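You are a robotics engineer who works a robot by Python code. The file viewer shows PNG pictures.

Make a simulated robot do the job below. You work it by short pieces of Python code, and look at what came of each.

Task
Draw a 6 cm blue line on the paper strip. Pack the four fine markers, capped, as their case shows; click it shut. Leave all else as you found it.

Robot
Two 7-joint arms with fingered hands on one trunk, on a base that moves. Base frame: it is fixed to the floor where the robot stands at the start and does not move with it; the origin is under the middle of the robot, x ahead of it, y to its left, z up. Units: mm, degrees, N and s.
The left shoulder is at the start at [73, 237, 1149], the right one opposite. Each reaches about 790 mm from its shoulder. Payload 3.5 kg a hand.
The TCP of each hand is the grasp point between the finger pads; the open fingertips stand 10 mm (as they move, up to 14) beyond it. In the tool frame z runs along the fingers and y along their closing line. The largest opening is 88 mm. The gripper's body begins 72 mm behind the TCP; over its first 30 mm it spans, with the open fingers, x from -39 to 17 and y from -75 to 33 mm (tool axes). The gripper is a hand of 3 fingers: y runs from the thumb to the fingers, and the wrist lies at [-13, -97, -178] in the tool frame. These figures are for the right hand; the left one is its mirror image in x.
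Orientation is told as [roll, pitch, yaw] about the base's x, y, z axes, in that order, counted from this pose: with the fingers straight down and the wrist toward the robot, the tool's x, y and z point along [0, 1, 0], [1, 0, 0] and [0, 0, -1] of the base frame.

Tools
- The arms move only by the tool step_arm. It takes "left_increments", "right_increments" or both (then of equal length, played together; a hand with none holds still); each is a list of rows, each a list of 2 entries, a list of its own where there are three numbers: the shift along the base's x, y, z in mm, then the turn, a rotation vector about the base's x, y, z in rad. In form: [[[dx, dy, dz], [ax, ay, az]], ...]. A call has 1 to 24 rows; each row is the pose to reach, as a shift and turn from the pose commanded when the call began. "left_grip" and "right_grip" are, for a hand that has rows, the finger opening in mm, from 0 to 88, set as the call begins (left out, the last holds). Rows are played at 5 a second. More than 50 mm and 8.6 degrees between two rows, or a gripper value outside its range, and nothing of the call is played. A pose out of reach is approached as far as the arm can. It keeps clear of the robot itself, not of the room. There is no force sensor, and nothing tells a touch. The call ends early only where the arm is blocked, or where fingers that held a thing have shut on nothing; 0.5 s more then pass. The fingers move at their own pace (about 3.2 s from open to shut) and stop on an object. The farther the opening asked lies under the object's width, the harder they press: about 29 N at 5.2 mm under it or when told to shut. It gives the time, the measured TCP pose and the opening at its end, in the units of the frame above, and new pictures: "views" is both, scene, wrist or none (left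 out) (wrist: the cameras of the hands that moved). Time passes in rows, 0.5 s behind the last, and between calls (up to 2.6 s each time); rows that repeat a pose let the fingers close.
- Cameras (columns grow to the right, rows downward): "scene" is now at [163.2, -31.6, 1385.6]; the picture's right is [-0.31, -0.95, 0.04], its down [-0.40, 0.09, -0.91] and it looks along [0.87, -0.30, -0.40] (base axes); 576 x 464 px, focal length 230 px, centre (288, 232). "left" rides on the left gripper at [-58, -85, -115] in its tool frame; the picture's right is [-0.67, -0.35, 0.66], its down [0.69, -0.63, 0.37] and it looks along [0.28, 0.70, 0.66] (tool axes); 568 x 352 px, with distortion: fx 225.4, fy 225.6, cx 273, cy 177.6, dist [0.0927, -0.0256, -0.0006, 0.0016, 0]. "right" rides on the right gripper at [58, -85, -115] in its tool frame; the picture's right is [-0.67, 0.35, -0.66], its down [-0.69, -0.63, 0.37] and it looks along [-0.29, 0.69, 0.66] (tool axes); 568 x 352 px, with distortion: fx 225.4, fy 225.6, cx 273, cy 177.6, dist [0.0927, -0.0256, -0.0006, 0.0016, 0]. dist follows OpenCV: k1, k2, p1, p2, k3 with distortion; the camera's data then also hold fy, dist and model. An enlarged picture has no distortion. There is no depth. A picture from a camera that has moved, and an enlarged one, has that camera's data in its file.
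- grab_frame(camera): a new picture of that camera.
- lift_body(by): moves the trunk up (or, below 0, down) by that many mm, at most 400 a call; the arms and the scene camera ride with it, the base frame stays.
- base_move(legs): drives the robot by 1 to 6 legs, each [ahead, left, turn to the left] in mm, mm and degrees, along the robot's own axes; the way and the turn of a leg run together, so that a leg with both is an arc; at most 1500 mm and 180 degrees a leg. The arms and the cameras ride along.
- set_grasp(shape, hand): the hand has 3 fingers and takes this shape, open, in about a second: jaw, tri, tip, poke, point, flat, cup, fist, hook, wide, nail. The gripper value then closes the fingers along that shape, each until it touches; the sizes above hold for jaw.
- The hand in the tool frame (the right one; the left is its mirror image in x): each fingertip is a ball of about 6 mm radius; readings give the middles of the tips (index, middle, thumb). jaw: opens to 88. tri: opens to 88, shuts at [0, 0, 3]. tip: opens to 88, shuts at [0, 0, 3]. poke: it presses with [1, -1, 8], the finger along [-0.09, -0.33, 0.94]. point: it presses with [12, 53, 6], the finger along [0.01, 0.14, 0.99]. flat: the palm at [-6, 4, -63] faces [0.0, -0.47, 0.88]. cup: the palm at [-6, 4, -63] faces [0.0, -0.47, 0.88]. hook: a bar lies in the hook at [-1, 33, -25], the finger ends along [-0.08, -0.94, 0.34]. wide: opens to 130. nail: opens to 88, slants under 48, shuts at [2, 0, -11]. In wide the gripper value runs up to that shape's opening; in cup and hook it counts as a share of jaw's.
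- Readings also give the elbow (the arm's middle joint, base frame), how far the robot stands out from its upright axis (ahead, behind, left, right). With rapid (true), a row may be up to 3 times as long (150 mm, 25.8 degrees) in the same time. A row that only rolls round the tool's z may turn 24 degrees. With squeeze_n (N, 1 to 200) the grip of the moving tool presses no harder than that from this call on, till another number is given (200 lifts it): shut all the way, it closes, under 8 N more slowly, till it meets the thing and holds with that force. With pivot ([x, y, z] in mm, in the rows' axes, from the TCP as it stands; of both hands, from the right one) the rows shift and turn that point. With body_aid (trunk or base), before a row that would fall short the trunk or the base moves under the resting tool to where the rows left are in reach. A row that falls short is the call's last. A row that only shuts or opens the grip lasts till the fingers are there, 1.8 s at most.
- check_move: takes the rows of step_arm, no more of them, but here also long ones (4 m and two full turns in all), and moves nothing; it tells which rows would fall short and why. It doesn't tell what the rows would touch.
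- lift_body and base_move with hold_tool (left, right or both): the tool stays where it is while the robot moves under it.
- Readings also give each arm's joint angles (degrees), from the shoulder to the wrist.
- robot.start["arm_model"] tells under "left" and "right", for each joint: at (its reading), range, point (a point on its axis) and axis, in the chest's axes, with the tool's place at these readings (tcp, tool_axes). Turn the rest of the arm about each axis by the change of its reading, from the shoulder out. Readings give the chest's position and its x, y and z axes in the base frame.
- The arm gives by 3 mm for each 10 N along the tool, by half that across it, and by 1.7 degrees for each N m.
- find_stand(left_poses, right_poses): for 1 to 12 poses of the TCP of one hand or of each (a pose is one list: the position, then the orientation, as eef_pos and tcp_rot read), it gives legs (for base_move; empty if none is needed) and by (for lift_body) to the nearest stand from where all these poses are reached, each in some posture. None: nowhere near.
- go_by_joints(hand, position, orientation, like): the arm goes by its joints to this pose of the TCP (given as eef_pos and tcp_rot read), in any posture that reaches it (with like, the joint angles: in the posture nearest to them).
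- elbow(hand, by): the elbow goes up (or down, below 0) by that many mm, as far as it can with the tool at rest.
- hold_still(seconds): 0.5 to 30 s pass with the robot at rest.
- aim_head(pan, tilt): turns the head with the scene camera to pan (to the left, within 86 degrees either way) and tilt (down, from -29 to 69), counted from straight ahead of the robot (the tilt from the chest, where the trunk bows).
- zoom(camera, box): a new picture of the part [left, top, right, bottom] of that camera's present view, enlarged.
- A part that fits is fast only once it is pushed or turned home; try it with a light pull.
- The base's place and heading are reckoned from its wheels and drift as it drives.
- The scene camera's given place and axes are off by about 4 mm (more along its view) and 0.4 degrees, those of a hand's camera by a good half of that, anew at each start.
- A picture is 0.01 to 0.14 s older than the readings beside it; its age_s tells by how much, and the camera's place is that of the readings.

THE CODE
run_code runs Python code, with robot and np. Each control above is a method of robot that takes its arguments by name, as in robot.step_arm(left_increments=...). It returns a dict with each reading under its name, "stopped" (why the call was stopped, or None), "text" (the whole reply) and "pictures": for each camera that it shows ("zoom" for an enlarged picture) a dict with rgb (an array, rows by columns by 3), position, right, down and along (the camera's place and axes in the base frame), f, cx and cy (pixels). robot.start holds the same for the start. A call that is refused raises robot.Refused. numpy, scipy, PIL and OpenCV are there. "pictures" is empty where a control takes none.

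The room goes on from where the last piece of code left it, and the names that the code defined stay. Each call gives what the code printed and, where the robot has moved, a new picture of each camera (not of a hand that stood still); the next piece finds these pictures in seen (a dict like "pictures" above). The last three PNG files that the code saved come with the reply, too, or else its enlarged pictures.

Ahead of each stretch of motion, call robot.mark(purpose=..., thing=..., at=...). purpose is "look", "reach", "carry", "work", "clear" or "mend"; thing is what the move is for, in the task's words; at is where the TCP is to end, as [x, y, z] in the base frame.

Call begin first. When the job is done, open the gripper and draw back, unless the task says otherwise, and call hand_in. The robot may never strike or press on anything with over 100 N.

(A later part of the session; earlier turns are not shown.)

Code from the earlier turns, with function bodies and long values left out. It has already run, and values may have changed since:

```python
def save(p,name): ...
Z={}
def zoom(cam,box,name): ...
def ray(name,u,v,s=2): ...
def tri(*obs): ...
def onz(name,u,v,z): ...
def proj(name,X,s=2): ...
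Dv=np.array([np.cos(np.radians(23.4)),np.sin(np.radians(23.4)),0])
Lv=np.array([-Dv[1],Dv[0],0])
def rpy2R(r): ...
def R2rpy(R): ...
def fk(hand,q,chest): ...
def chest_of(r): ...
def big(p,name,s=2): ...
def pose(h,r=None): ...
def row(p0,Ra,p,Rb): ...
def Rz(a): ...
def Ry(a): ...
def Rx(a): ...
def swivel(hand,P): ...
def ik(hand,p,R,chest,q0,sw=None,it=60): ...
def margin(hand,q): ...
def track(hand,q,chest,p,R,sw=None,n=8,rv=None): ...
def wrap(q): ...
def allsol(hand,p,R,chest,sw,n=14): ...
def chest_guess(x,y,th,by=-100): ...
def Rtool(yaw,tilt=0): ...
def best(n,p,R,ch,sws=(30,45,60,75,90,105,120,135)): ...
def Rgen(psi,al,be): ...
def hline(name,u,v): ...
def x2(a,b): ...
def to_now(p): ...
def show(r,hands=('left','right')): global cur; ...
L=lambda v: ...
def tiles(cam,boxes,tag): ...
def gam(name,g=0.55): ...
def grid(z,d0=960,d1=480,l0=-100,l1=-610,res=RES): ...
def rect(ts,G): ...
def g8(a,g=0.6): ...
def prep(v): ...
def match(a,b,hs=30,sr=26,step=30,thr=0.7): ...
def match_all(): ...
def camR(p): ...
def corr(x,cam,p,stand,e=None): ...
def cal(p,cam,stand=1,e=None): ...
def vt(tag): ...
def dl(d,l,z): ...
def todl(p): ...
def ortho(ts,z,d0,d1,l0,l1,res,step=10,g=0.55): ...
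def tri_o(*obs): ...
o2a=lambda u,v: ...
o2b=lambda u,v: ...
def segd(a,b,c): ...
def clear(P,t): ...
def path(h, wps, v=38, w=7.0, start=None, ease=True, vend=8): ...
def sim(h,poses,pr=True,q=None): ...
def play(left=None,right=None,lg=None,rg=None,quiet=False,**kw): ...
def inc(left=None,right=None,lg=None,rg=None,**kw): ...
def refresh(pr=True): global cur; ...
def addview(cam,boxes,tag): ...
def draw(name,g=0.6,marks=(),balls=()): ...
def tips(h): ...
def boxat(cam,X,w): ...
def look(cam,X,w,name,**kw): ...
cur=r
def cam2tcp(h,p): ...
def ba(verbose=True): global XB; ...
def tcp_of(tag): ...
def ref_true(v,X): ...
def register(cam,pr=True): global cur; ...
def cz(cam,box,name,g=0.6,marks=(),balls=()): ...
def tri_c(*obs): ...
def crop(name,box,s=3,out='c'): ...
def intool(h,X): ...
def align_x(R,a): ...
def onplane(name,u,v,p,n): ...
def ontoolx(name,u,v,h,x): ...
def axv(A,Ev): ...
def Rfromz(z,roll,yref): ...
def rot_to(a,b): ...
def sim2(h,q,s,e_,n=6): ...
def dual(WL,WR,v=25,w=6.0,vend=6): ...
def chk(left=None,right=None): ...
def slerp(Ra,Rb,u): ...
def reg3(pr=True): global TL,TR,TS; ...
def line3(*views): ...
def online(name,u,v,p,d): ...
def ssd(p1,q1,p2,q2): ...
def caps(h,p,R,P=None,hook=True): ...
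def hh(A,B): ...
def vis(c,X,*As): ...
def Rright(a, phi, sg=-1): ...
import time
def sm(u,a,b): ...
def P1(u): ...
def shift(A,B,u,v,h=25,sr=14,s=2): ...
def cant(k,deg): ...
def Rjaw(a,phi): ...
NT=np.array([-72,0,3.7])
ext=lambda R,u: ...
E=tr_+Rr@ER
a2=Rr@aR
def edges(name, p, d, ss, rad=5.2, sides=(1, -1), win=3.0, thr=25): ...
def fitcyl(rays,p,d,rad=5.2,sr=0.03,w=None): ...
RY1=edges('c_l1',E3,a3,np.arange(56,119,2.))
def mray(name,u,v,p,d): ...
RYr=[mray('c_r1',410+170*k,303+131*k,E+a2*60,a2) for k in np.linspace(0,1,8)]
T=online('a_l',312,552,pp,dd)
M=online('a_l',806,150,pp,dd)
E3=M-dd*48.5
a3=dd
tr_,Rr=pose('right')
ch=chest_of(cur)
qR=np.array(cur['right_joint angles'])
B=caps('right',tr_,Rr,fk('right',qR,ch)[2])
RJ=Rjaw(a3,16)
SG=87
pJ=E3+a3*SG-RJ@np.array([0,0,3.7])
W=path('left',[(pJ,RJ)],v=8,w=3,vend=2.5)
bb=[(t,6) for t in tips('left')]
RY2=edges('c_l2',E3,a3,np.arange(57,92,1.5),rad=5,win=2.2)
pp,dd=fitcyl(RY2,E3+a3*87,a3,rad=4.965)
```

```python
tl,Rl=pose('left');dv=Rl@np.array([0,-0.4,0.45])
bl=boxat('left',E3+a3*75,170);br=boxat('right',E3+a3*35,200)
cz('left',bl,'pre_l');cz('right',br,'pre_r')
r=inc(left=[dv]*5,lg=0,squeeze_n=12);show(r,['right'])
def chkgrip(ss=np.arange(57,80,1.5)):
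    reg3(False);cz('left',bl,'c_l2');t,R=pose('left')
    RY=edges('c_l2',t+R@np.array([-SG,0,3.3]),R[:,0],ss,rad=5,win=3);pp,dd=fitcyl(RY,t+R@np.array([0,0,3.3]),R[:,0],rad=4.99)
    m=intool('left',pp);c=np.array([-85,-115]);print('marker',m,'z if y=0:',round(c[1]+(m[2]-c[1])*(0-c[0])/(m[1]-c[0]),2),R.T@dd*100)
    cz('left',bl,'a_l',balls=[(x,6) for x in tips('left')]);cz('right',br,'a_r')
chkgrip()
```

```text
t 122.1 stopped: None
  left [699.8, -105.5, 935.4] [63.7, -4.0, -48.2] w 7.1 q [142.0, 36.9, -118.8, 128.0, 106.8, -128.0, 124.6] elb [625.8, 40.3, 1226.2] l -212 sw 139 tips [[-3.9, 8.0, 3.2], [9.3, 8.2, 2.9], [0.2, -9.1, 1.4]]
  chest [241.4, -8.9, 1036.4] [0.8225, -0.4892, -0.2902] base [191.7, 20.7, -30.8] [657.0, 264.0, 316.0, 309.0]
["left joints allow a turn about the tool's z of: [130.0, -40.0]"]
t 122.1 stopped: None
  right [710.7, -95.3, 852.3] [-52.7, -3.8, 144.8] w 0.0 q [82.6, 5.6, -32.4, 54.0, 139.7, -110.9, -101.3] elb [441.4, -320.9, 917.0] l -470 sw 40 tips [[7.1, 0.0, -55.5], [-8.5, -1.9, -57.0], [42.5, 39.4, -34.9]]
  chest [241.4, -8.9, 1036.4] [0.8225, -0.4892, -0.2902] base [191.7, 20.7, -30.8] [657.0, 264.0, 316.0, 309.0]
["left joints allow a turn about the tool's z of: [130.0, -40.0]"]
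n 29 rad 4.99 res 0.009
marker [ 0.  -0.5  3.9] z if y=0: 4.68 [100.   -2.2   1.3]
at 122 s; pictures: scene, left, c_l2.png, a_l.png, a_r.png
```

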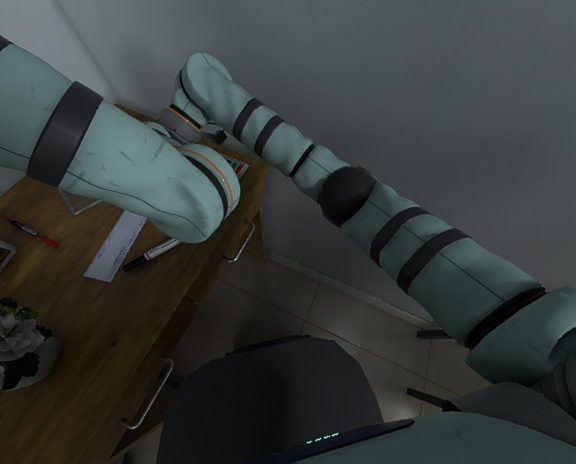

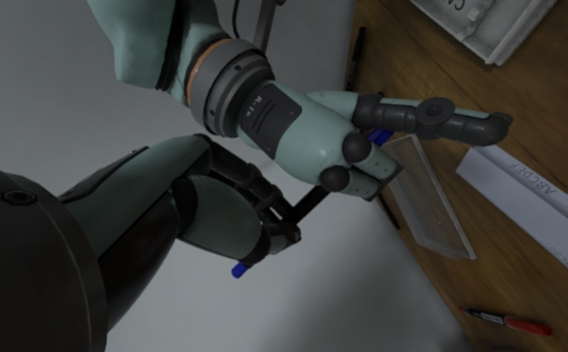

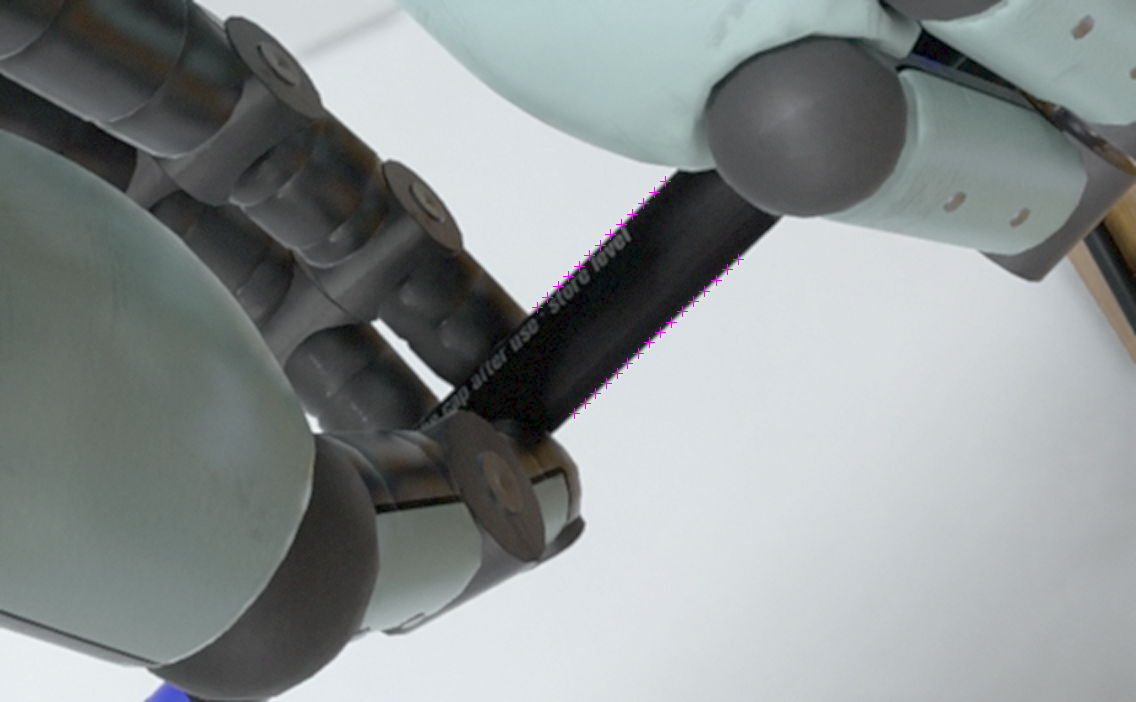

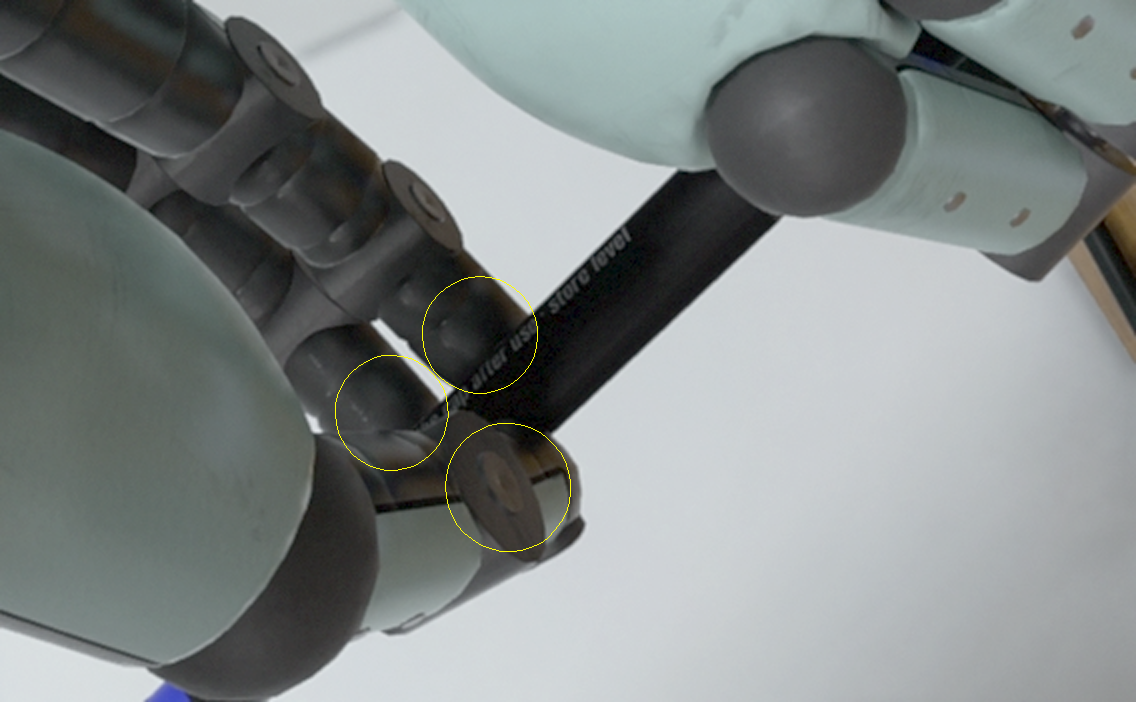

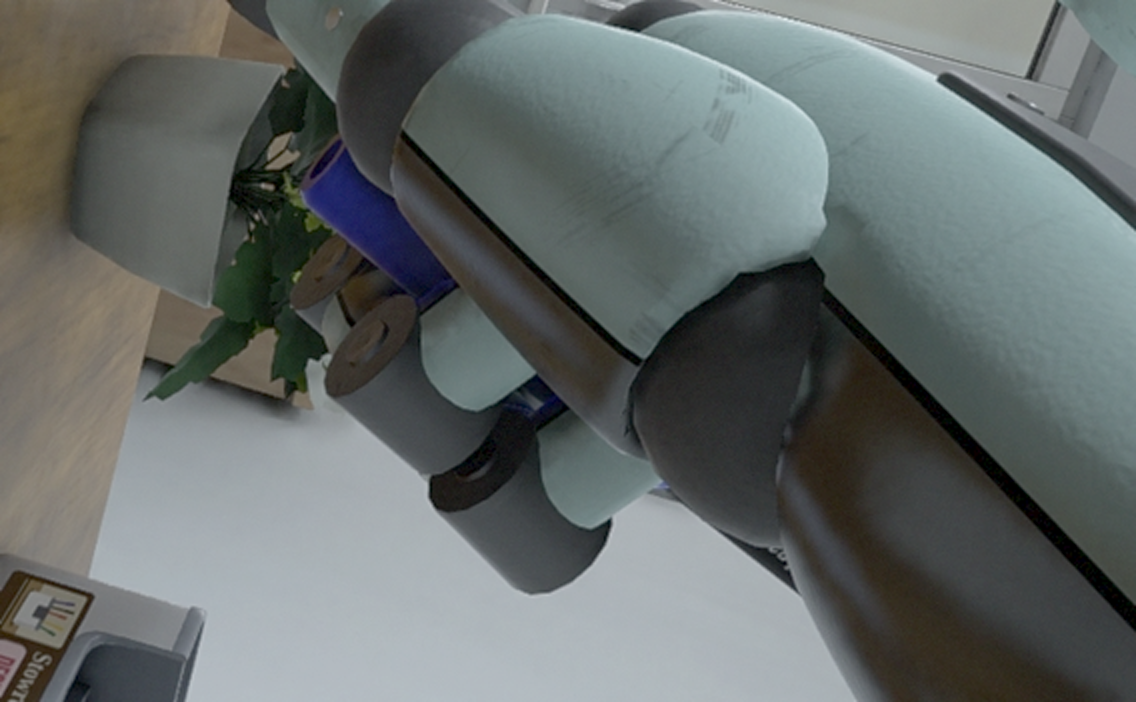

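```python
Z['p2_l']=Z['a_l'];Z['p2_r']=Z['a_r'];cl1=Z['a_l']['position'].copy();cr1=Z['a_r']['position'].copy()
PL0=pose('left');PR0=pose('right');raw0=dict(r)
robot.mark(purpose='work',thing='cap of the blue marker',at=L(PL0[0]+a3*10))
r=inc(left=[a3*k+Rl[:,2]*0.08*k for k in (4,10)]);show(r,['right'])
chkgrip()
print((Z['a_l']['position']-cl1)@a3,(Z['a_r']['position']-cr1)@a3)
```

```text
t 123.0 stopped: None
  left [704.4, -101.2, 945.5] [63.7, -4.0, -48.2] w 7.1 q [142.7, 39.3, -118.4, 128.8, 106.3, -127.8, 122.7] elb [628.6, 53.8, 1231.0] l -200 sw 138 tips [[-3.9, 8.0, 3.2], [9.3, 8.2, 2.9], [0.2, -9.1, 1.4]]
  chest [241.4, -8.8, 1036.4] [0.8225, -0.4893, -0.2901] base [191.7, 20.7, -30.8] [657.0, 264.0, 327.0, 309.0]
["left joints allow a turn about the tool's z of: [130.0, -40.0]"]
t 123.0 stopped: None
  right [711.3, -94.1, 852.1] [-52.7, -3.9, 144.8] w 0.0 q [82.5, 5.6, -32.5, 54.1, 139.7, -110.9, -101.1] elb [441.4, -320.9, 917.0] l -470 sw 40 tips [[7.1, 0.0, -55.5], [-8.5, -1.9, -57.0], [38.3, 41.9, -36.5]]
  chest [241.4, -8.8, 1036.4] [0.8225, -0.4893, -0.2901] base [191.7, 20.7, -30.8] [657.0, 264.0, 327.0, 309.0]
["left joints allow a turn about the tool's z of: [130.0, -40.0]"]
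n 29 rad 4.99 res 0.008
marker [ 0.  -0.5  3.9] z if y=0: 4.7 [99.9 -0.7  3.5]
11.145824103664976 -0.12436935382185389
at 123 s; pictures: scene, left, c_l2.png, a_l.png, a_r.png
```

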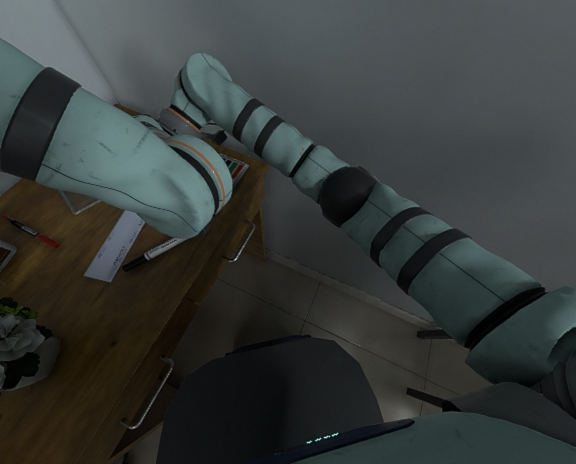

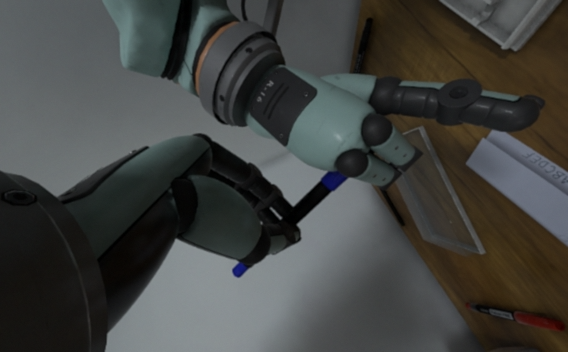

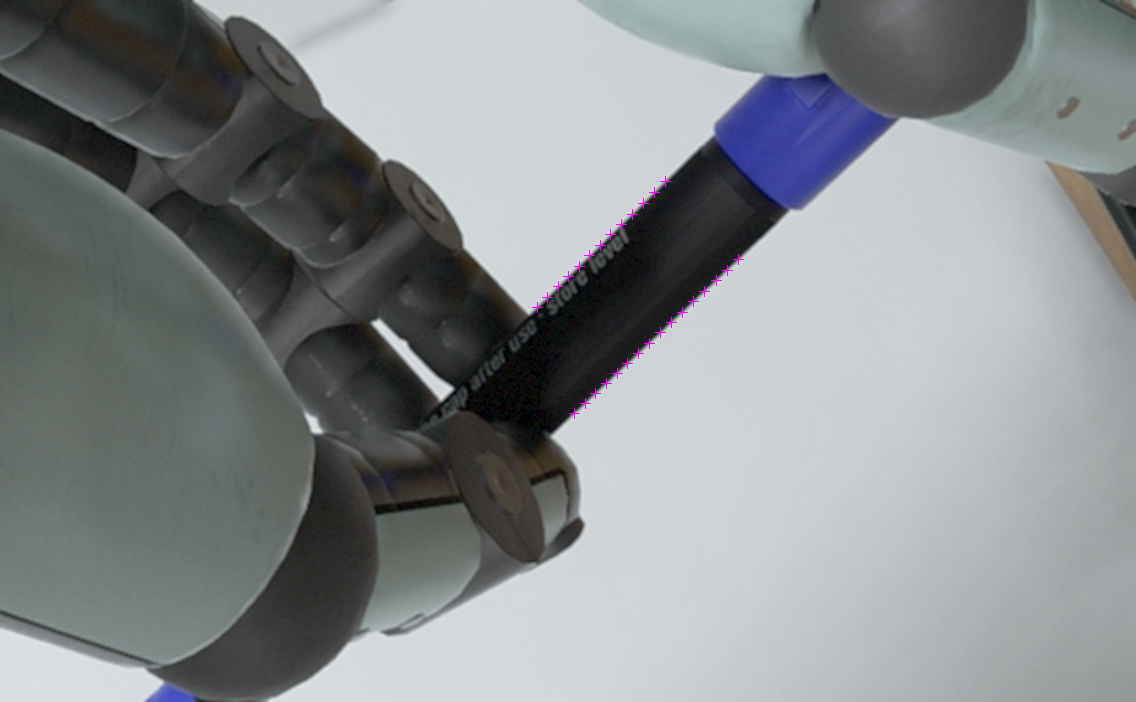

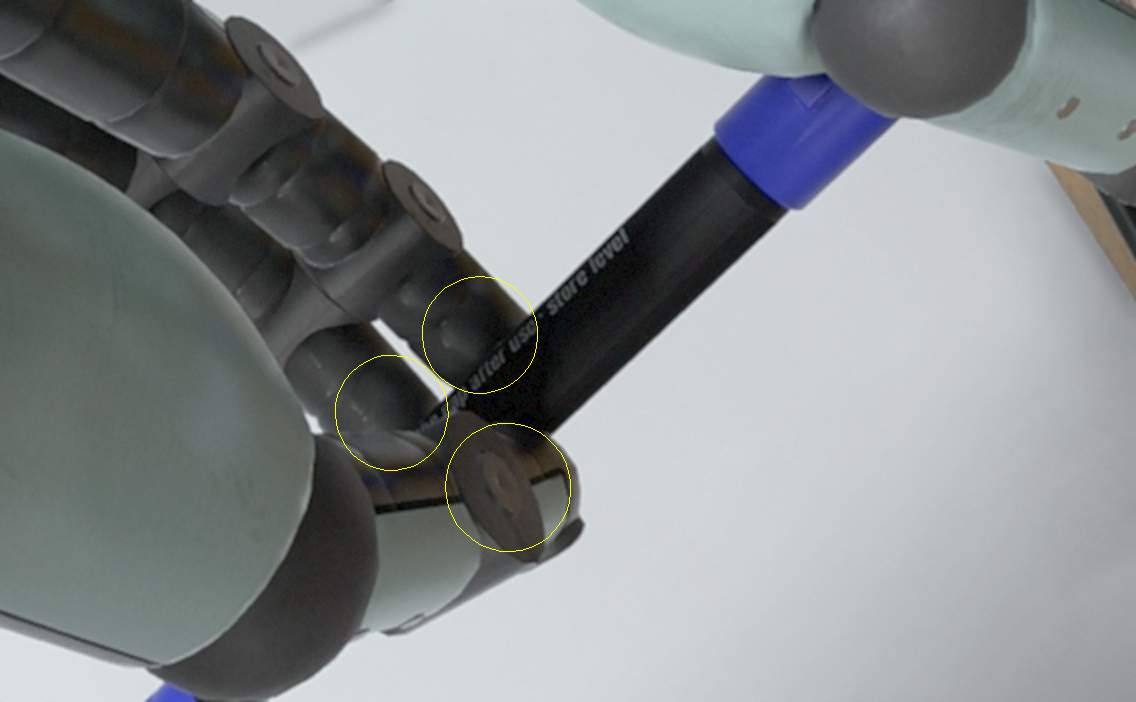

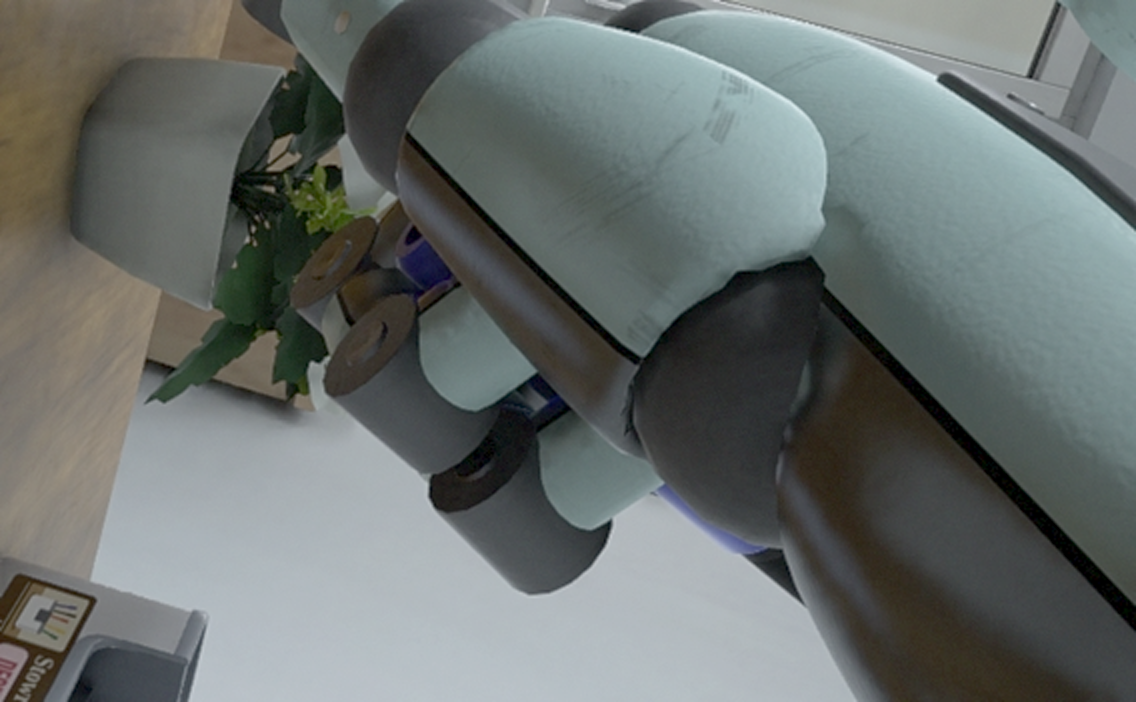

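```python
tl,Rl=pose('left');tr_,Rr=pose('right');ch=chest_of(cur);qL=np.array(cur['left_joint angles']);qR=np.array(cur['right_joint angles'])
FJ2=dict(f1=((-2,25,-66),(-2,25,-27),17),f2=((-2,25,-27),(-2,10,3),14),th=((22,-22,-32),(8,-14,-12),11),th0=((15,-30,-78),(22,-22,-32),15),th2=((8,-14,-12),(0,-9,3),8))
def capsJ(h,p,R,P=None):
    o=caps(h,p,R,P,False);o.pop('thenar');m=np.array([-1 if h=='left' else 1,1,1])
    o.update({k:(p+R@(m*a),p+R@(m*b),r) for k,(a,b,r) in FJ2.items()});return o
LD=0.196*Dv-0.981*Lv;LC=dl(672,-312,753)
Cc0=tl+Rl@np.array([-60,0,3]);print(todl(Cc0))
res=[];t0=time.time()
for az in (25,40,55):
 for el in (52,63,72):
  a=axv(az,el)
  for phr in (60,70,80,90,100):
   R2=Rjaw(-a,-phr)
   for d_,l_,z_ in [(d_,l_,z_) for d_ in (550,580,610) for l_ in (-430,-410,-390) for z_ in (870,905,940)]:
    g=dl(d_,l_,z_);p2=g-R2@np.array([0,0,3.1])
    q2,tr2,o2=sim2('right',qR,(tr_,Rr),(p2,R2),2)
    if o2[0]<12 or o2[3]<15 or o2[5]<15:continue
    B=capsJ('right',p2,R2,fk('right',q2,ch)[2])
    for phi in (5,16,28):
        R=Rjaw(a,phi);p=g+a*60-R@np.array([0,0,3.7])
        h1=hh(capsJ('left',p,R),B)[0]
        if h1<10:continue
        pd=LC+LD*30-R@NT;h2=hh(capsJ('left',pd,R),B)[0]
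        if h2<12:continue
        q,trv,o=sim2('left',qL,(tl,Rl),(p,R),2)
        if o[0]<6 or o[1]<20:continue
        q3,tr3,o3=sim2('left',q,(p,R),(LC-LD*30-R@NT,R),3)
        res.append((round(trv+tr2),az,el,phr,(d_,l_,z_),phi,round(o[0]),round(o2[0]),round(o2[3]),round(h1),'draw',o3[[0,1,5]].round().tolist(),round(h2)))
res.sort(key=lambda r:r[0]);print(len(res),time.time()-t0)
for r_ in [r_ for r_ in res if min(r_[11])>7][:25]:print(r_)
```

```text
[ 584.9 -380.7  889. ]
0 6.314021110534668
at 123 s; pictures: none, as the robot has not moved
```

```python
a=axv(40,63)
for phr in (60,80,100,120):
  R2=Rjaw(-a,-phr)
  for d_,l_,z_ in ((580,-410,905),(580,-390,940),(610,-420,960)):
    g=dl(d_,l_,z_);p2=g-R2@np.array([0,0,3.1]);q2,tr2,o2=sim2('right',qR,(tr_,Rr),(p2,R2),2);B=capsJ('right',p2,R2,fk('right',q2,ch)[2])
    wall=min((min(a_@Lv,b@Lv)-r+625,k) for k,(a_,b,r) in B.items())
    R=Rjaw(a,16);p=g+a*60-R@np.array([0,0,3.7]);h1=hh(capsJ('left',p,R),B);h2=hh(capsJ('left',LC+LD*30-R@NT,R),B)
    q,trv,o=sim2('left',qL,(tl,Rl),(p,R),2)
    print(phr,(d_,l_,z_),o2.round(),round(wall[0]),wall[1],'h1',round(h1[0]),h1[1:],'h2',round(h2[0]),h2[1:],o.round())
```

```text
60 (580, -410, 905) [ 36. 258.  36.  45.  74. 109.] 44 elb h1 0 ('th0', 'palm') h2 24 ('wrist', 'f1') [ 19. 142. 133. 214.  43. 164.]
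60 (580, -390, 940) [ 36. 251.  38.  46.  75. 126.] 46 elb h1 0 ('th0', 'palm') h2 22 ('wrist', 'f1') [ 17. 144. 134. 234.  43. 182.]
60 (610, -420, 960) [ 36. 266.  38.  40.  73. 136.] 32 elb h1 0 ('th0', 'palm') h2 58 ('wrist', 'f1') [ 21. 142. 128. 204.  44. 192.]
80 (580, -410, 905) [ 24. 265.  36.   2.  63. 100.] 9 wrist h1 4 ('th0', 'f1') h2 37 ('wrist', 'f2') [ 19. 142. 133. 214.  43. 164.]
80 (580, -390, 940) [ 24. 258.  36.  22.  64. 118.] 29 wrist h1 4 ('th0', 'f1') h2 30 ('wrist', 'f2') [ 17. 144. 134. 234.  43. 182.]
80 (610, -420, 960) [ 21. 274.  37.  -8.  61. 128.] -1 wrist h1 4 ('th0', 'f1') h2 69 ('wrist', 'f1') [ 21. 142. 128. 204.  44. 192.]
100 (580, -410, 905) [ -8. 271.  39. -32.  35.  91.] -25 wrist h1 7 ('th0', 'f1') h2 39 ('wrist', 'f2') [ 19. 142. 133. 214.  43. 164.]
100 (580, -390, 940) [ -5. 264.  39. -12.  41. 108.] -5 wrist h1 7 ('th0', 'f1') h2 32 ('wrist', 'f2') [ 17. 144. 134. 234.  43. 182.]
100 (610, -420, 960) [ -99.  280. -118.  -37.   37.  118.] -35 wrist h1 7 ('th0', 'f1') h2 72 ('wrist', 'f2') [ 21. 142. 128. 204.  44. 192.]
120 (580, -410, 905) [ -99.  273. -126.  -25.    0.   75.] -35 wrist h1 13 ('th0', 'f1') h2 42 ('wrist', 'f2') [ 19. 142. 133. 214.  43. 164.]
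120 (580, -390, 940) [-99. 267.  43. -14.  -5.  97.] -15 wrist h1 13 ('th0', 'f1') h2 35 ('wrist', 'f2') [ 17. 144. 134. 234.  43. 182.]
120 (610, -420, 960) [-99. 279. -98. -22.  25. 107.] -45 wrist h1 13 ('th0', 'f1') h2 75 ('wrist', 'f2') [ 21. 142. 128. 204.  44. 192.]
at 123 s; pictures: none, as the robot has not moved
```

```python
def ball(name,pts,r):
    D=np.array([ray(name,*p)[1] for p in pts]);c=ray(name,*pts[0])[0]
    v=np.linalg.lstsq(D,np.ones(len(D)),rcond=None)[0];cs=1/np.linalg.norm(v);return c+v*cs*r/np.sqrt(1-cs*cs)
for rr in (9,10):print(intool('left',ball('a_l',[(320,436),(362,480),(378,550),(355,630),(300,685),(230,700)],rr)))
for x in (-8,-10,-12,-14):print(ontoolx('a_l',497,483,'left',x))
```

```text
[ -4.2 -30.4 -46.6]
[  1.8 -24.4 -38.9]
[ -8.  -19.8 -16.6]
[-10.  -22.4 -20.5]
[-12.  -25.  -24.5]
[-14.  -27.6 -28.4]
at 123 s; pictures: none, as the robot has not moved
```

```python
FJ2.update(th0=((6,-32,-85),(3,-29,-45),14),th=((3,-29,-45),(1,-20,-16),10),th2=((1,-20,-16),(0,-9,3),8))
res=[];t0=time.time()
for az in (25,40,55):
 for el in (52,63,72):
  a=axv(az,el)
  for phr in (60,70,80,90):
   R2=Rjaw(-a,-phr)
   for d_,l_,z_ in [(d_,l_,z_) for d_ in (550,580,610) for l_ in (-410,-390,-375) for z_ in (870,895,920)]:
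    g=dl(d_,l_,z_);p2=g-R2@np.array([0,0,3.1])
    q2,tr2,o2=sim2('right',qR,(tr_,Rr),(p2,R2),2)
    if o2[0]<12 or o2[3]<20 or o2[5]<15:continue
    B=capsJ('right',p2,R2,fk('right',q2,ch)[2])
    for phi in (5,16,28):
        R=Rjaw(a,phi);p=g+a*60-R@np.array([0,0,3.7])
        h1=hh(capsJ('left',p,R),B)[0]
        if h1<10:continue
        pd=LC+LD*30-R@NT;h2=hh(capsJ('left',pd,R),B)[0]
        if h2<12:continue
        q,trv,o=sim2('left',qL,(tl,Rl),(p,R),2)
        if o[0]<6 or o[1]<20:continue
        q3,tr3,o3=sim2('left',q,(p,R),(LC-LD*30-R@NT,R),3)
        res.append((round(trv+tr2),az,el,phr,(d_,l_,z_),phi,round(o[0]),round(o2[0]),round(o2[3]),round(h1),'draw',o3[[0,1,5]].round().tolist(),round(h2)))
res.sort(key=lambda r:r[0]);print(len(res),time.time()-t0)
for r_ in [r_ for r_ in res if min(r_[11])>5][:25]:print(r_)
print(np.degrees(np.arctan2(Rl[1,0],Rl[0,0])),np.degrees(np.arcsin(Rl[2,0])))
```

```text
397 12.31856393814087
(21, 55, 52, 90, (610, -390, 870), 28, 18, 22, 25, 12, 'draw', [6.0, 58.0, 47.0], 17)
(25, 55, 52, 90, (580, -390, 870), 28, 18, 21, 25, 12, 'draw', [6.0, 58.0, 47.0], 25)
(25, 55, 52, 90, (610, -390, 895), 28, 18, 20, 25, 12, 'draw', [6.0, 58.0, 47.0], 16)
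(29, 55, 52, 90, (580, -390, 895), 28, 18, 19, 25, 12, 'draw', [6.0, 58.0, 47.0], 19)
(32, 55, 52, 90, (610, -390, 920), 28, 18, 18, 25, 12, 'draw', [6.0, 58.0, 47.0], 22)
(35, 55, 52, 90, (580, -390, 920), 28, 18, 17, 25, 12, 'draw', [6.0, 58.0, 47.0], 20)
(38, 40, 63, 80, (610, -390, 895), 16, 17, 26, 22, 13, 'draw', [6.0, 58.0, 35.0], 14)
(39, 40, 63, 80, (580, -390, 870), 16, 17, 27, 22, 13, 'draw', [6.0, 59.0, 35.0], 16)
(40, 55, 52, 90, (550, -390, 870), 28, 18, 20, 25, 12, 'draw', [6.0, 58.0, 47.0], 34)
(41, 40, 63, 80, (580, -390, 895), 16, 17, 26, 22, 13, 'draw', [6.0, 59.0, 35.0], 16)
(42, 40, 63, 80, (610, -390, 920), 16, 17, 25, 22, 13, 'draw', [6.0, 58.0, 35.0], 22)
(42, 55, 52, 90, (550, -390, 895), 28, 18, 18, 25, 12, 'draw', [6.0, 58.0, 47.0], 27)
(42, 55, 52, 90, (550, -375, 870), 28, 16, 22, 40, 12, 'draw', [6.0, 58.0, 47.0], 22)
(44, 55, 52, 90, (550, -375, 895), 28, 16, 20, 40, 12, 'draw', [6.0, 58.0, 47.0], 14)
(45, 40, 63, 80, (580, -390, 920), 16, 17, 25, 22, 13, 'draw', [6.0, 59.0, 35.0], 21)
(46, 40, 52, 90, (550, -375, 870), 28, 18, 19, 29, 12, 'draw', [9.0, 71.0, 60.0], 20)
(46, 55, 52, 90, (550, -390, 920), 28, 18, 16, 25, 12, 'draw', [6.0, 58.0, 47.0], 27)
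(48, 40, 63, 80, (550, -390, 870), 16, 18, 26, 22, 13, 'draw', [6.0, 60.0, 35.0], 23)
(48, 55, 52, 90, (550, -375, 920), 28, 16, 18, 39, 12, 'draw', [6.0, 58.0, 47.0], 12)
(50, 40, 63, 80, (550, -390, 895), 16, 17, 25, 22, 13, 'draw', [6.0, 60.0, 35.0], 20)
(54, 40, 63, 80, (550, -390, 920), 16, 17, 25, 22, 13, 'draw', [6.0, 59.0, 35.0], 24)
(67, 25, 52, 80, (580, -390, 870), 16, 17, 25, 21, 13, 'draw', [7.0, 56.0, 62.0], 25)
(69, 25, 52, 80, (580, -375, 870), 16, 15, 26, 36, 13, 'draw', [7.0, 56.0, 62.0], 14)
(70, 25, 52, 80, (550, -390, 870), 16, 17, 25, 21, 13, 'draw', [7.0, 57.0, 62.0], 39)
(70, 25, 52, 80, (550, -375, 870), 16, 16, 26, 36, 13, 'draw', [7.0, 57.0, 62.0], 29)
49.91392977353659 63.34699007346197
at 123 s; pictures: none, as the robot has not moved
```

```python
aF=axv(45,57);gF=dl(575,-390,885);R2F=Rjaw(-aF,-80);p2F=gF-R2F@np.array([0,0,2.9]);RJ=Rjaw(aF,18)
mt=np.array([0,-0.5,3.9]);axt=np.array([1,-0.014,0.024]);axt/=np.linalg.norm(axt)
RJ=rot_to(RJ@axt,aF)@RJ
def Lat(k,s=27): return (gF+aF*(k+SG-s)-RJ@mt,RJ)   # k: mm short of the grip
WL,WR=dual([(tl+a3*22,Rl),(tl+a3*34+(Lat(58)[0]-tl-a3*34)*0.1,Rl),Lat(58)],[(tr_-a3*12,Rr),(tr_-a3*13+(p2F-tr_)*0.1,Rr),(p2F,R2F)],v=14,w=5)
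q1=qL.copy();q2=qR.copy()
for wl,wr in zip(WL,WR):
    q1,e1,P1_=ik('left',*wl,ch,q1);q2,e2,P2_=ik('right',*wr,ch,q2);A=capsJ('left',*wl,P1_);B=caps('right',*wr,P2_);d_=hh(A,B);wall=min((min(a@Lv,b@Lv)-r+625,k) for k,(a,b,r) in B.items())
    Ee=wl[0]+wl[1]@(mt-axt*SG);print(round(d_[0]),d_[1:],round(wall[0]),wall[1],(wr[1].T@(Ee-wr[0])).round(),round(margin('left',q1)),round(margin('right',q2)))
B=capsJ('right',p2F,R2F,P2_);print(hh(capsJ('left',*Lat(0)),B),hh(capsJ('left',LC+LD*30-RJ@NT,RJ),B))
```

```text
12 ('f1', 'flange') 50 wrist [ 11.   5. -45.] 15 24
23 ('f1', 'flange') 49 wrist [ -2.   6. -48.] 15 24
40 ('f1', 'flange') 48 wrist [-20.   6. -50.] 14 24
49 ('f1', 'flange') 45 wrist [-31.   4. -45.] 14 24
49 ('f1', 'flange') 43 wrist [-32.   2. -33.] 14 26
50 ('f1', 'flange') 42 wrist [-32.   1. -22.] 14 27
53 ('f1', 'flange') 40 wrist [-32.  -0. -10.] 15 29
57 ('f1', 'flange') 39 elb [-31.  -0.  -2.] 15 30
59 ('palm', 'flange') 37 elb [-31.   0.   3.] 15 30
(np.float64(9.981437045623892), 'f1', 'flange') (np.float64(23.661002923464565), 'wrist', 'f2')
at 123 s; pictures: none, as the robot has not moved
```

```python
robot.mark(purpose='mend',thing='cap of the blue marker',at=L(p2F))
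r=play(WL,WR,rg=14)
if r['stopped'] is None:
    r=robot.set_grasp(shape='jaw',hand='right');show(r,['right'])
reg3()
tl,Rl=pose('left');Ee=tl+Rl@(mt-axt*SG);a3=Rl@axt
mk=[Ee+a3*s for s in (0,27,48.5)]
look('left',Ee+a3*35,260,'a_l',marks=mk,balls=[(t,6) for t in tips('right')]);look('scene',Ee+a3*10,150,'a_s',marks=mk);look('right',Ee+a3*30,200,'a_r',marks=mk,balls=[(t,6) for t in tips('left')])
```

```text
t 125.4 stopped: None
  left [727.1, -88.4, 985.6] [58.5, -1.9, -48.4] w 7.6 q [143.0, 52.7, -111.9, 128.9, 102.9, -122.8, 106.5] elb [647.0, 118.9, 1234.3] l -148 sw 130 tips [[-3.9, 8.0, 3.2], [9.3, 8.2, 2.9], [0.2, -9.1, 1.4]]
  right [683.7, -132.4, 886.5] [-56.8, -1.1, 136.5] w 6.2 q [73.1, 15.4, -28.9, 79.4, 133.5, -101.9, -92.9] elb [398.6, -370.9, 884.2] l -499 sw 38 tips [[5.5, 3.6, -39.7], [-7.8, 3.1, -37.8], [42.1, 40.5, -35.7]]
  chest [241.4, -8.8, 1036.4] [0.8225, -0.4893, -0.2901] base [191.7, 20.7, -30.8] [622.0, 264.0, 387.0, 308.0]
["left joints allow a turn about the tool's z of: [110.0, -60.0]", "right joints allow a turn about the tool's z of: [140.0, -90.0]"]
t 126.3 stopped: None
  right [683.6, -132.2, 886.6] [-56.8, -1.2, 136.5] w 80.0 q [73.1, 15.4, -28.9, 79.3, 133.5, -102.0, -92.9] elb [398.6, -370.9, 884.2] l -499 sw 38 tips [[5.1, 48.1, 3.1], [-8.7, 45.8, 3.0], [6.9, -44.5, 3.6]]
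  chest [241.3, -8.8, 1036.4] [0.8225, -0.4892, -0.29] base [191.7, 20.7, -30.8] [622.0, 264.0, 387.0, 308.0]
left reg n 834 e [-0.76  0.43  0.36 -0.   -0.06 -0.04] res 0.05
  tcp [726.4 -86.8 985.2] dl [ 632.1 -368.2  985.2] [ 58.6  -1.9 -48.4]
right reg n 853 e [-2.3  -1.04 -0.71  0.15 -0.   -0.04] res 0.05
  tcp [ 680.9 -131.2  886.4] dl [ 572.8 -390.9  886.4] [-57.   -1.2 136.6]
scene reg n 1004 e [-0.46  0.39 -0.   -0.   -0.02 -0.01] res 0.04
at 126 s; pictures: scene, right, left, a_l.png, a_s.png, a_r.png
```

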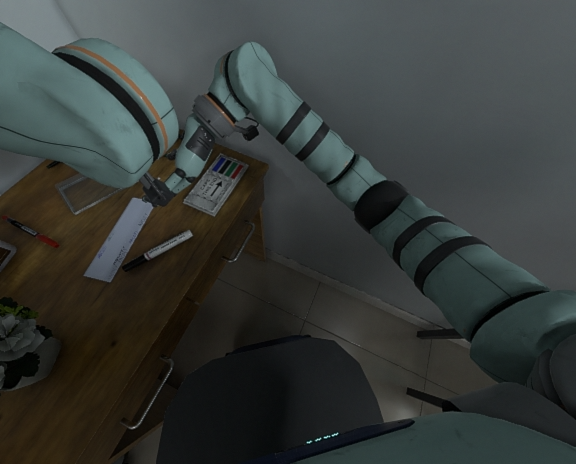

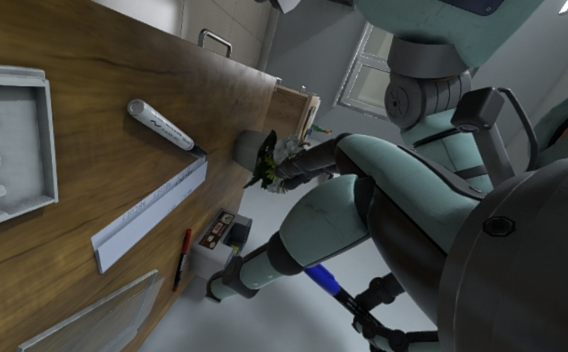

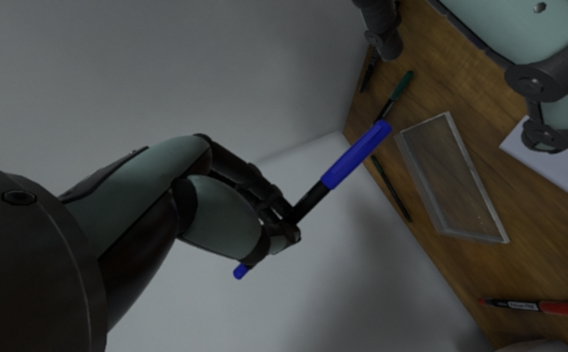

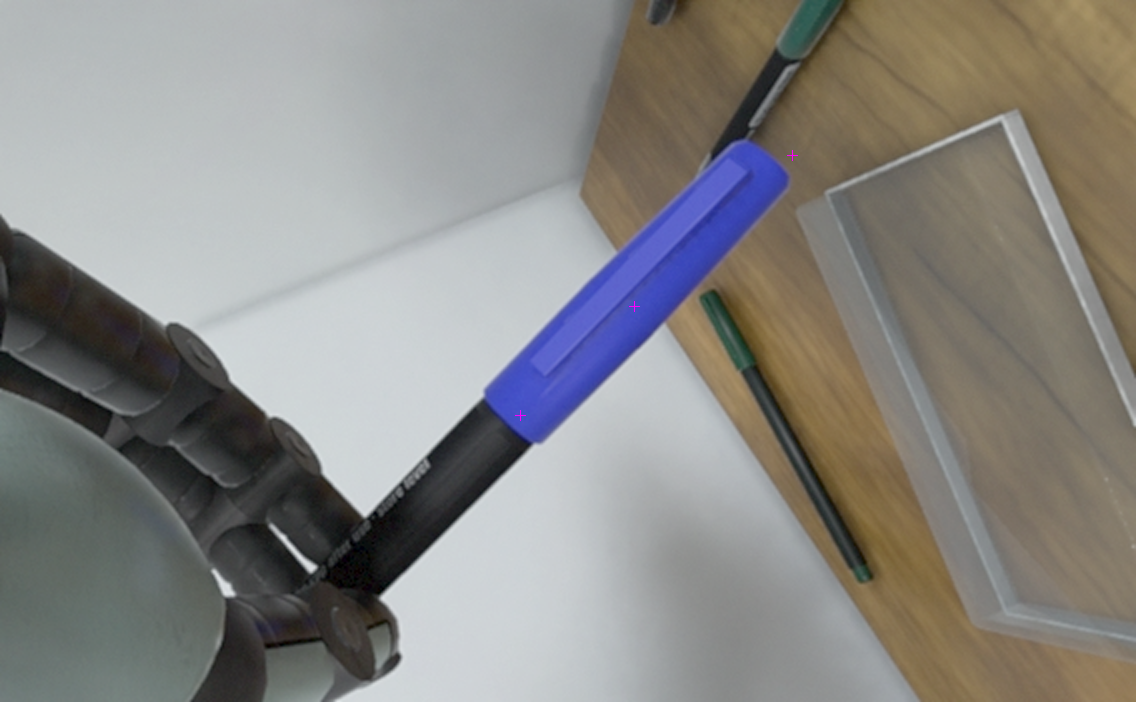

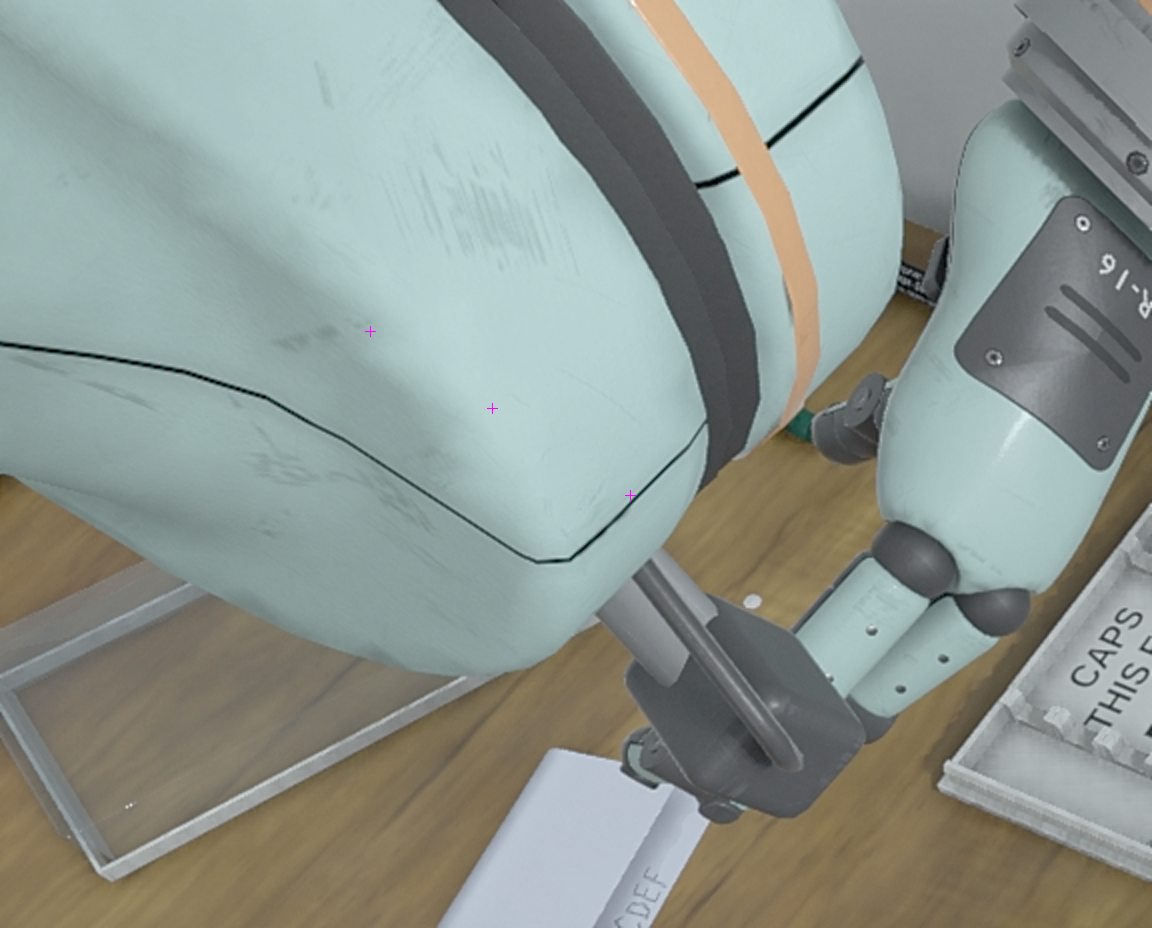

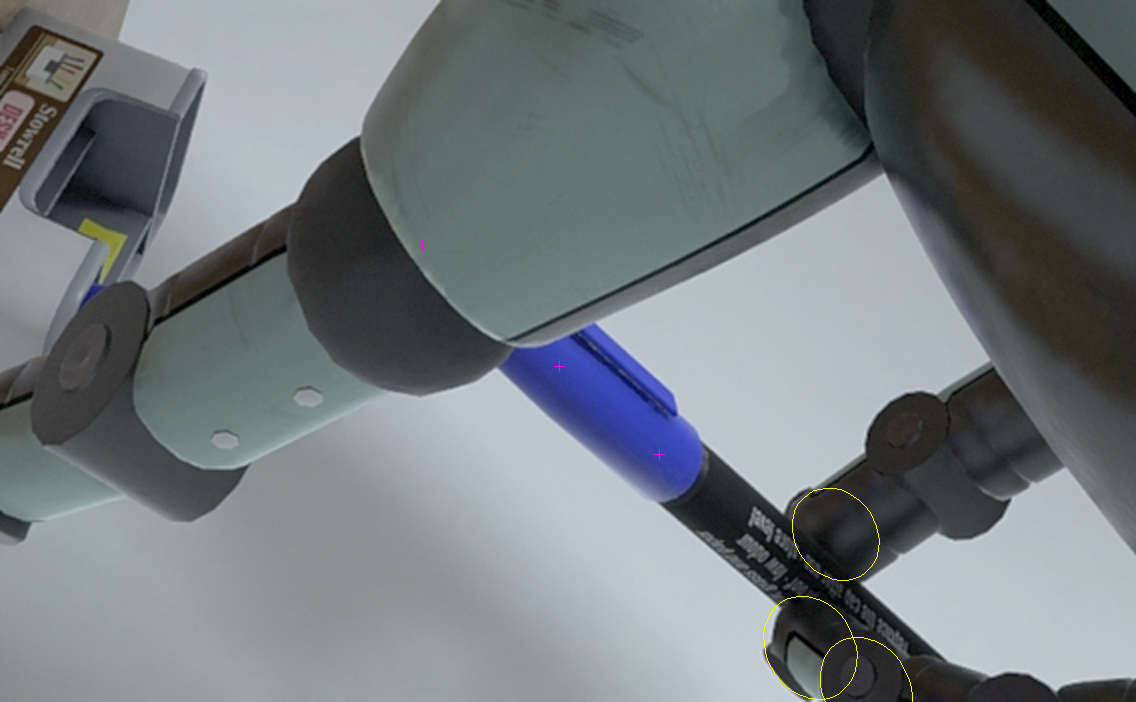

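```python
p,d,e,s=line3(('a_l',(514,419),(768,160)),('a_r',(545,349),(688,477)))
Ee=online('a_l',770,158,p,d);Mm=online('a_l',514,419,p,d);print(intool('left',Ee),intool('left',Mm),np.linalg.norm(Ee-Mm))
look('left',Mm+a3*10,120,'c_l1');RA=edges('c_l1',Mm-a3*48.5,a3,np.arange(53,76,1.5),rad=5,win=2.2)
RB=[mray('a_r',*uv,Mm,a3) for uv in ((712,449),(785,514),(864,585),(935,653),(666,506),(720,553),(772,598))]*3
RC=[mray('a_l',*uv,Mm,a3) for uv in ((722,153),(783,196))]
pp,dd=fitcyl(RA+RB,Mm+a3*20,a3,rad=5,sr=3);print(intool('left',pp),Rl.T@dd*100)
c,d1=ray('a_l',770,158);nn=np.cross(dd,pp-Z['a_r']['position']);nn/=np.linalg.norm(nn)
Ee=onplane('a_l',770,158,pp,nn);a3=(pp-Ee)/np.linalg.norm(pp-Ee);Et=intool('left',Ee);axt=Rl.T@a3;print(Et,axt*100)
tr_,Rr=pose('right');gF=tr_+Rr@np.array([0,0,2.7]);aF=-Rr[:,0];RJ=rot_to(a3,aF)@Rl
SC_=28
pJ=gF-RJ@(Et+axt*SC_)
W=path('left',[(pJ,RJ)],v=6.5,w=1,vend=2);sim('left',W)
robot.mark(purpose='reach',thing='cap of the blue marker',at=L(pJ))
r=play(left=W,right=[pose('right')],rg=22)
reg3()
tl,Rl=pose('left');Ee=tl+Rl@Et;a3=Rl@axt
mk=[Ee+a3*s for s in (0,28,48.5)];print(intool('right',mk[1]),pose('right')[1].T@a3*100)
bl=boxat('left',Ee+a3*45,230);br=boxat('right',Ee+a3*40,200)
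cz('left',bl,'a_l',marks=mk,balls=[(t,6) for t in tips('right')]);cz('right',br,'a_r',marks=mk,balls=[(t,6) for t in tips('right')]);
```

```text
[-84.8   1.6   0.1] [-37.5   0.1   2.5] 47.3210419659923
n 48 rad 4.975 res 0.028999999999999998
[-17.5  -0.3   3. ] [99.9 -2.8  4.6]
[-84.7   1.4  -0. ] [99.9 -2.6  4.4]
sim 12 rows; end q [ 139.   41. -115.  126.  103. -123.  116.] sw 134.0 min margin/obst/sw/wall [ 15. 142. 130. 220.]
t 129.2 stopped: None
  left [703.5, -114.6, 934.4] [59.0, -0.6, -49.2] w 7.2 q [139.4, 41.6, -114.0, 126.7, 103.9, -123.6, 115.6] elb [640.4, 59.3, 1217.3] l -200 sw 133 tips [[-3.9, 8.0, 3.2], [8.9, 7.3, 2.9], [0.5, -9.8, 1.9]]
  right [683.5, -132.4, 886.6] [-56.8, -1.2, 136.5] w 22.6 q [73.1, 15.4, -28.9, 79.4, 133.5, -101.9, -92.8] elb [398.6, -370.9, 884.2] l -499 sw 38 tips [[4.7, 17.2, 3.2], [-8.6, 16.7, 3.2], [0.2, -18.2, 2.6]]
  chest [241.4, -9.1, 1036.1] [0.8224, -0.4891, -0.2906] base [191.7, 20.7, -30.8] [622.0, 264.0, 339.0, 309.0]
["left joints allow a turn about the tool's z of: [120.0, -40.0]", "right joints allow a turn about the tool's z of: [140.0, -80.0]"]
left reg n 953 e [ 1.16  1.38  1.32 -0.03 -0.02 -0.  ] res 0.04
  tcp [ 702.2 -111.   935.7] dl [ 600.4 -380.7  935.7] [ 59.1  -0.6 -49.3]
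right reg n 854 e [-2.35 -1.02 -0.75  0.15 -0.01 -0.05] res 0.05
  tcp [ 680.8 -131.4  886.4] dl [ 572.6 -391.   886.4] [-57.   -1.2 136.5]
scene reg n 784 e [-0.44  0.45  0.09 -0.01 -0.01 -0.02] res 0.04
[-0.8  0.1  1.3] [-100.    -0.3    0.8]
at 129 s; pictures: scene, right, left, c_l1.png, a_l.png, a_r.png
```

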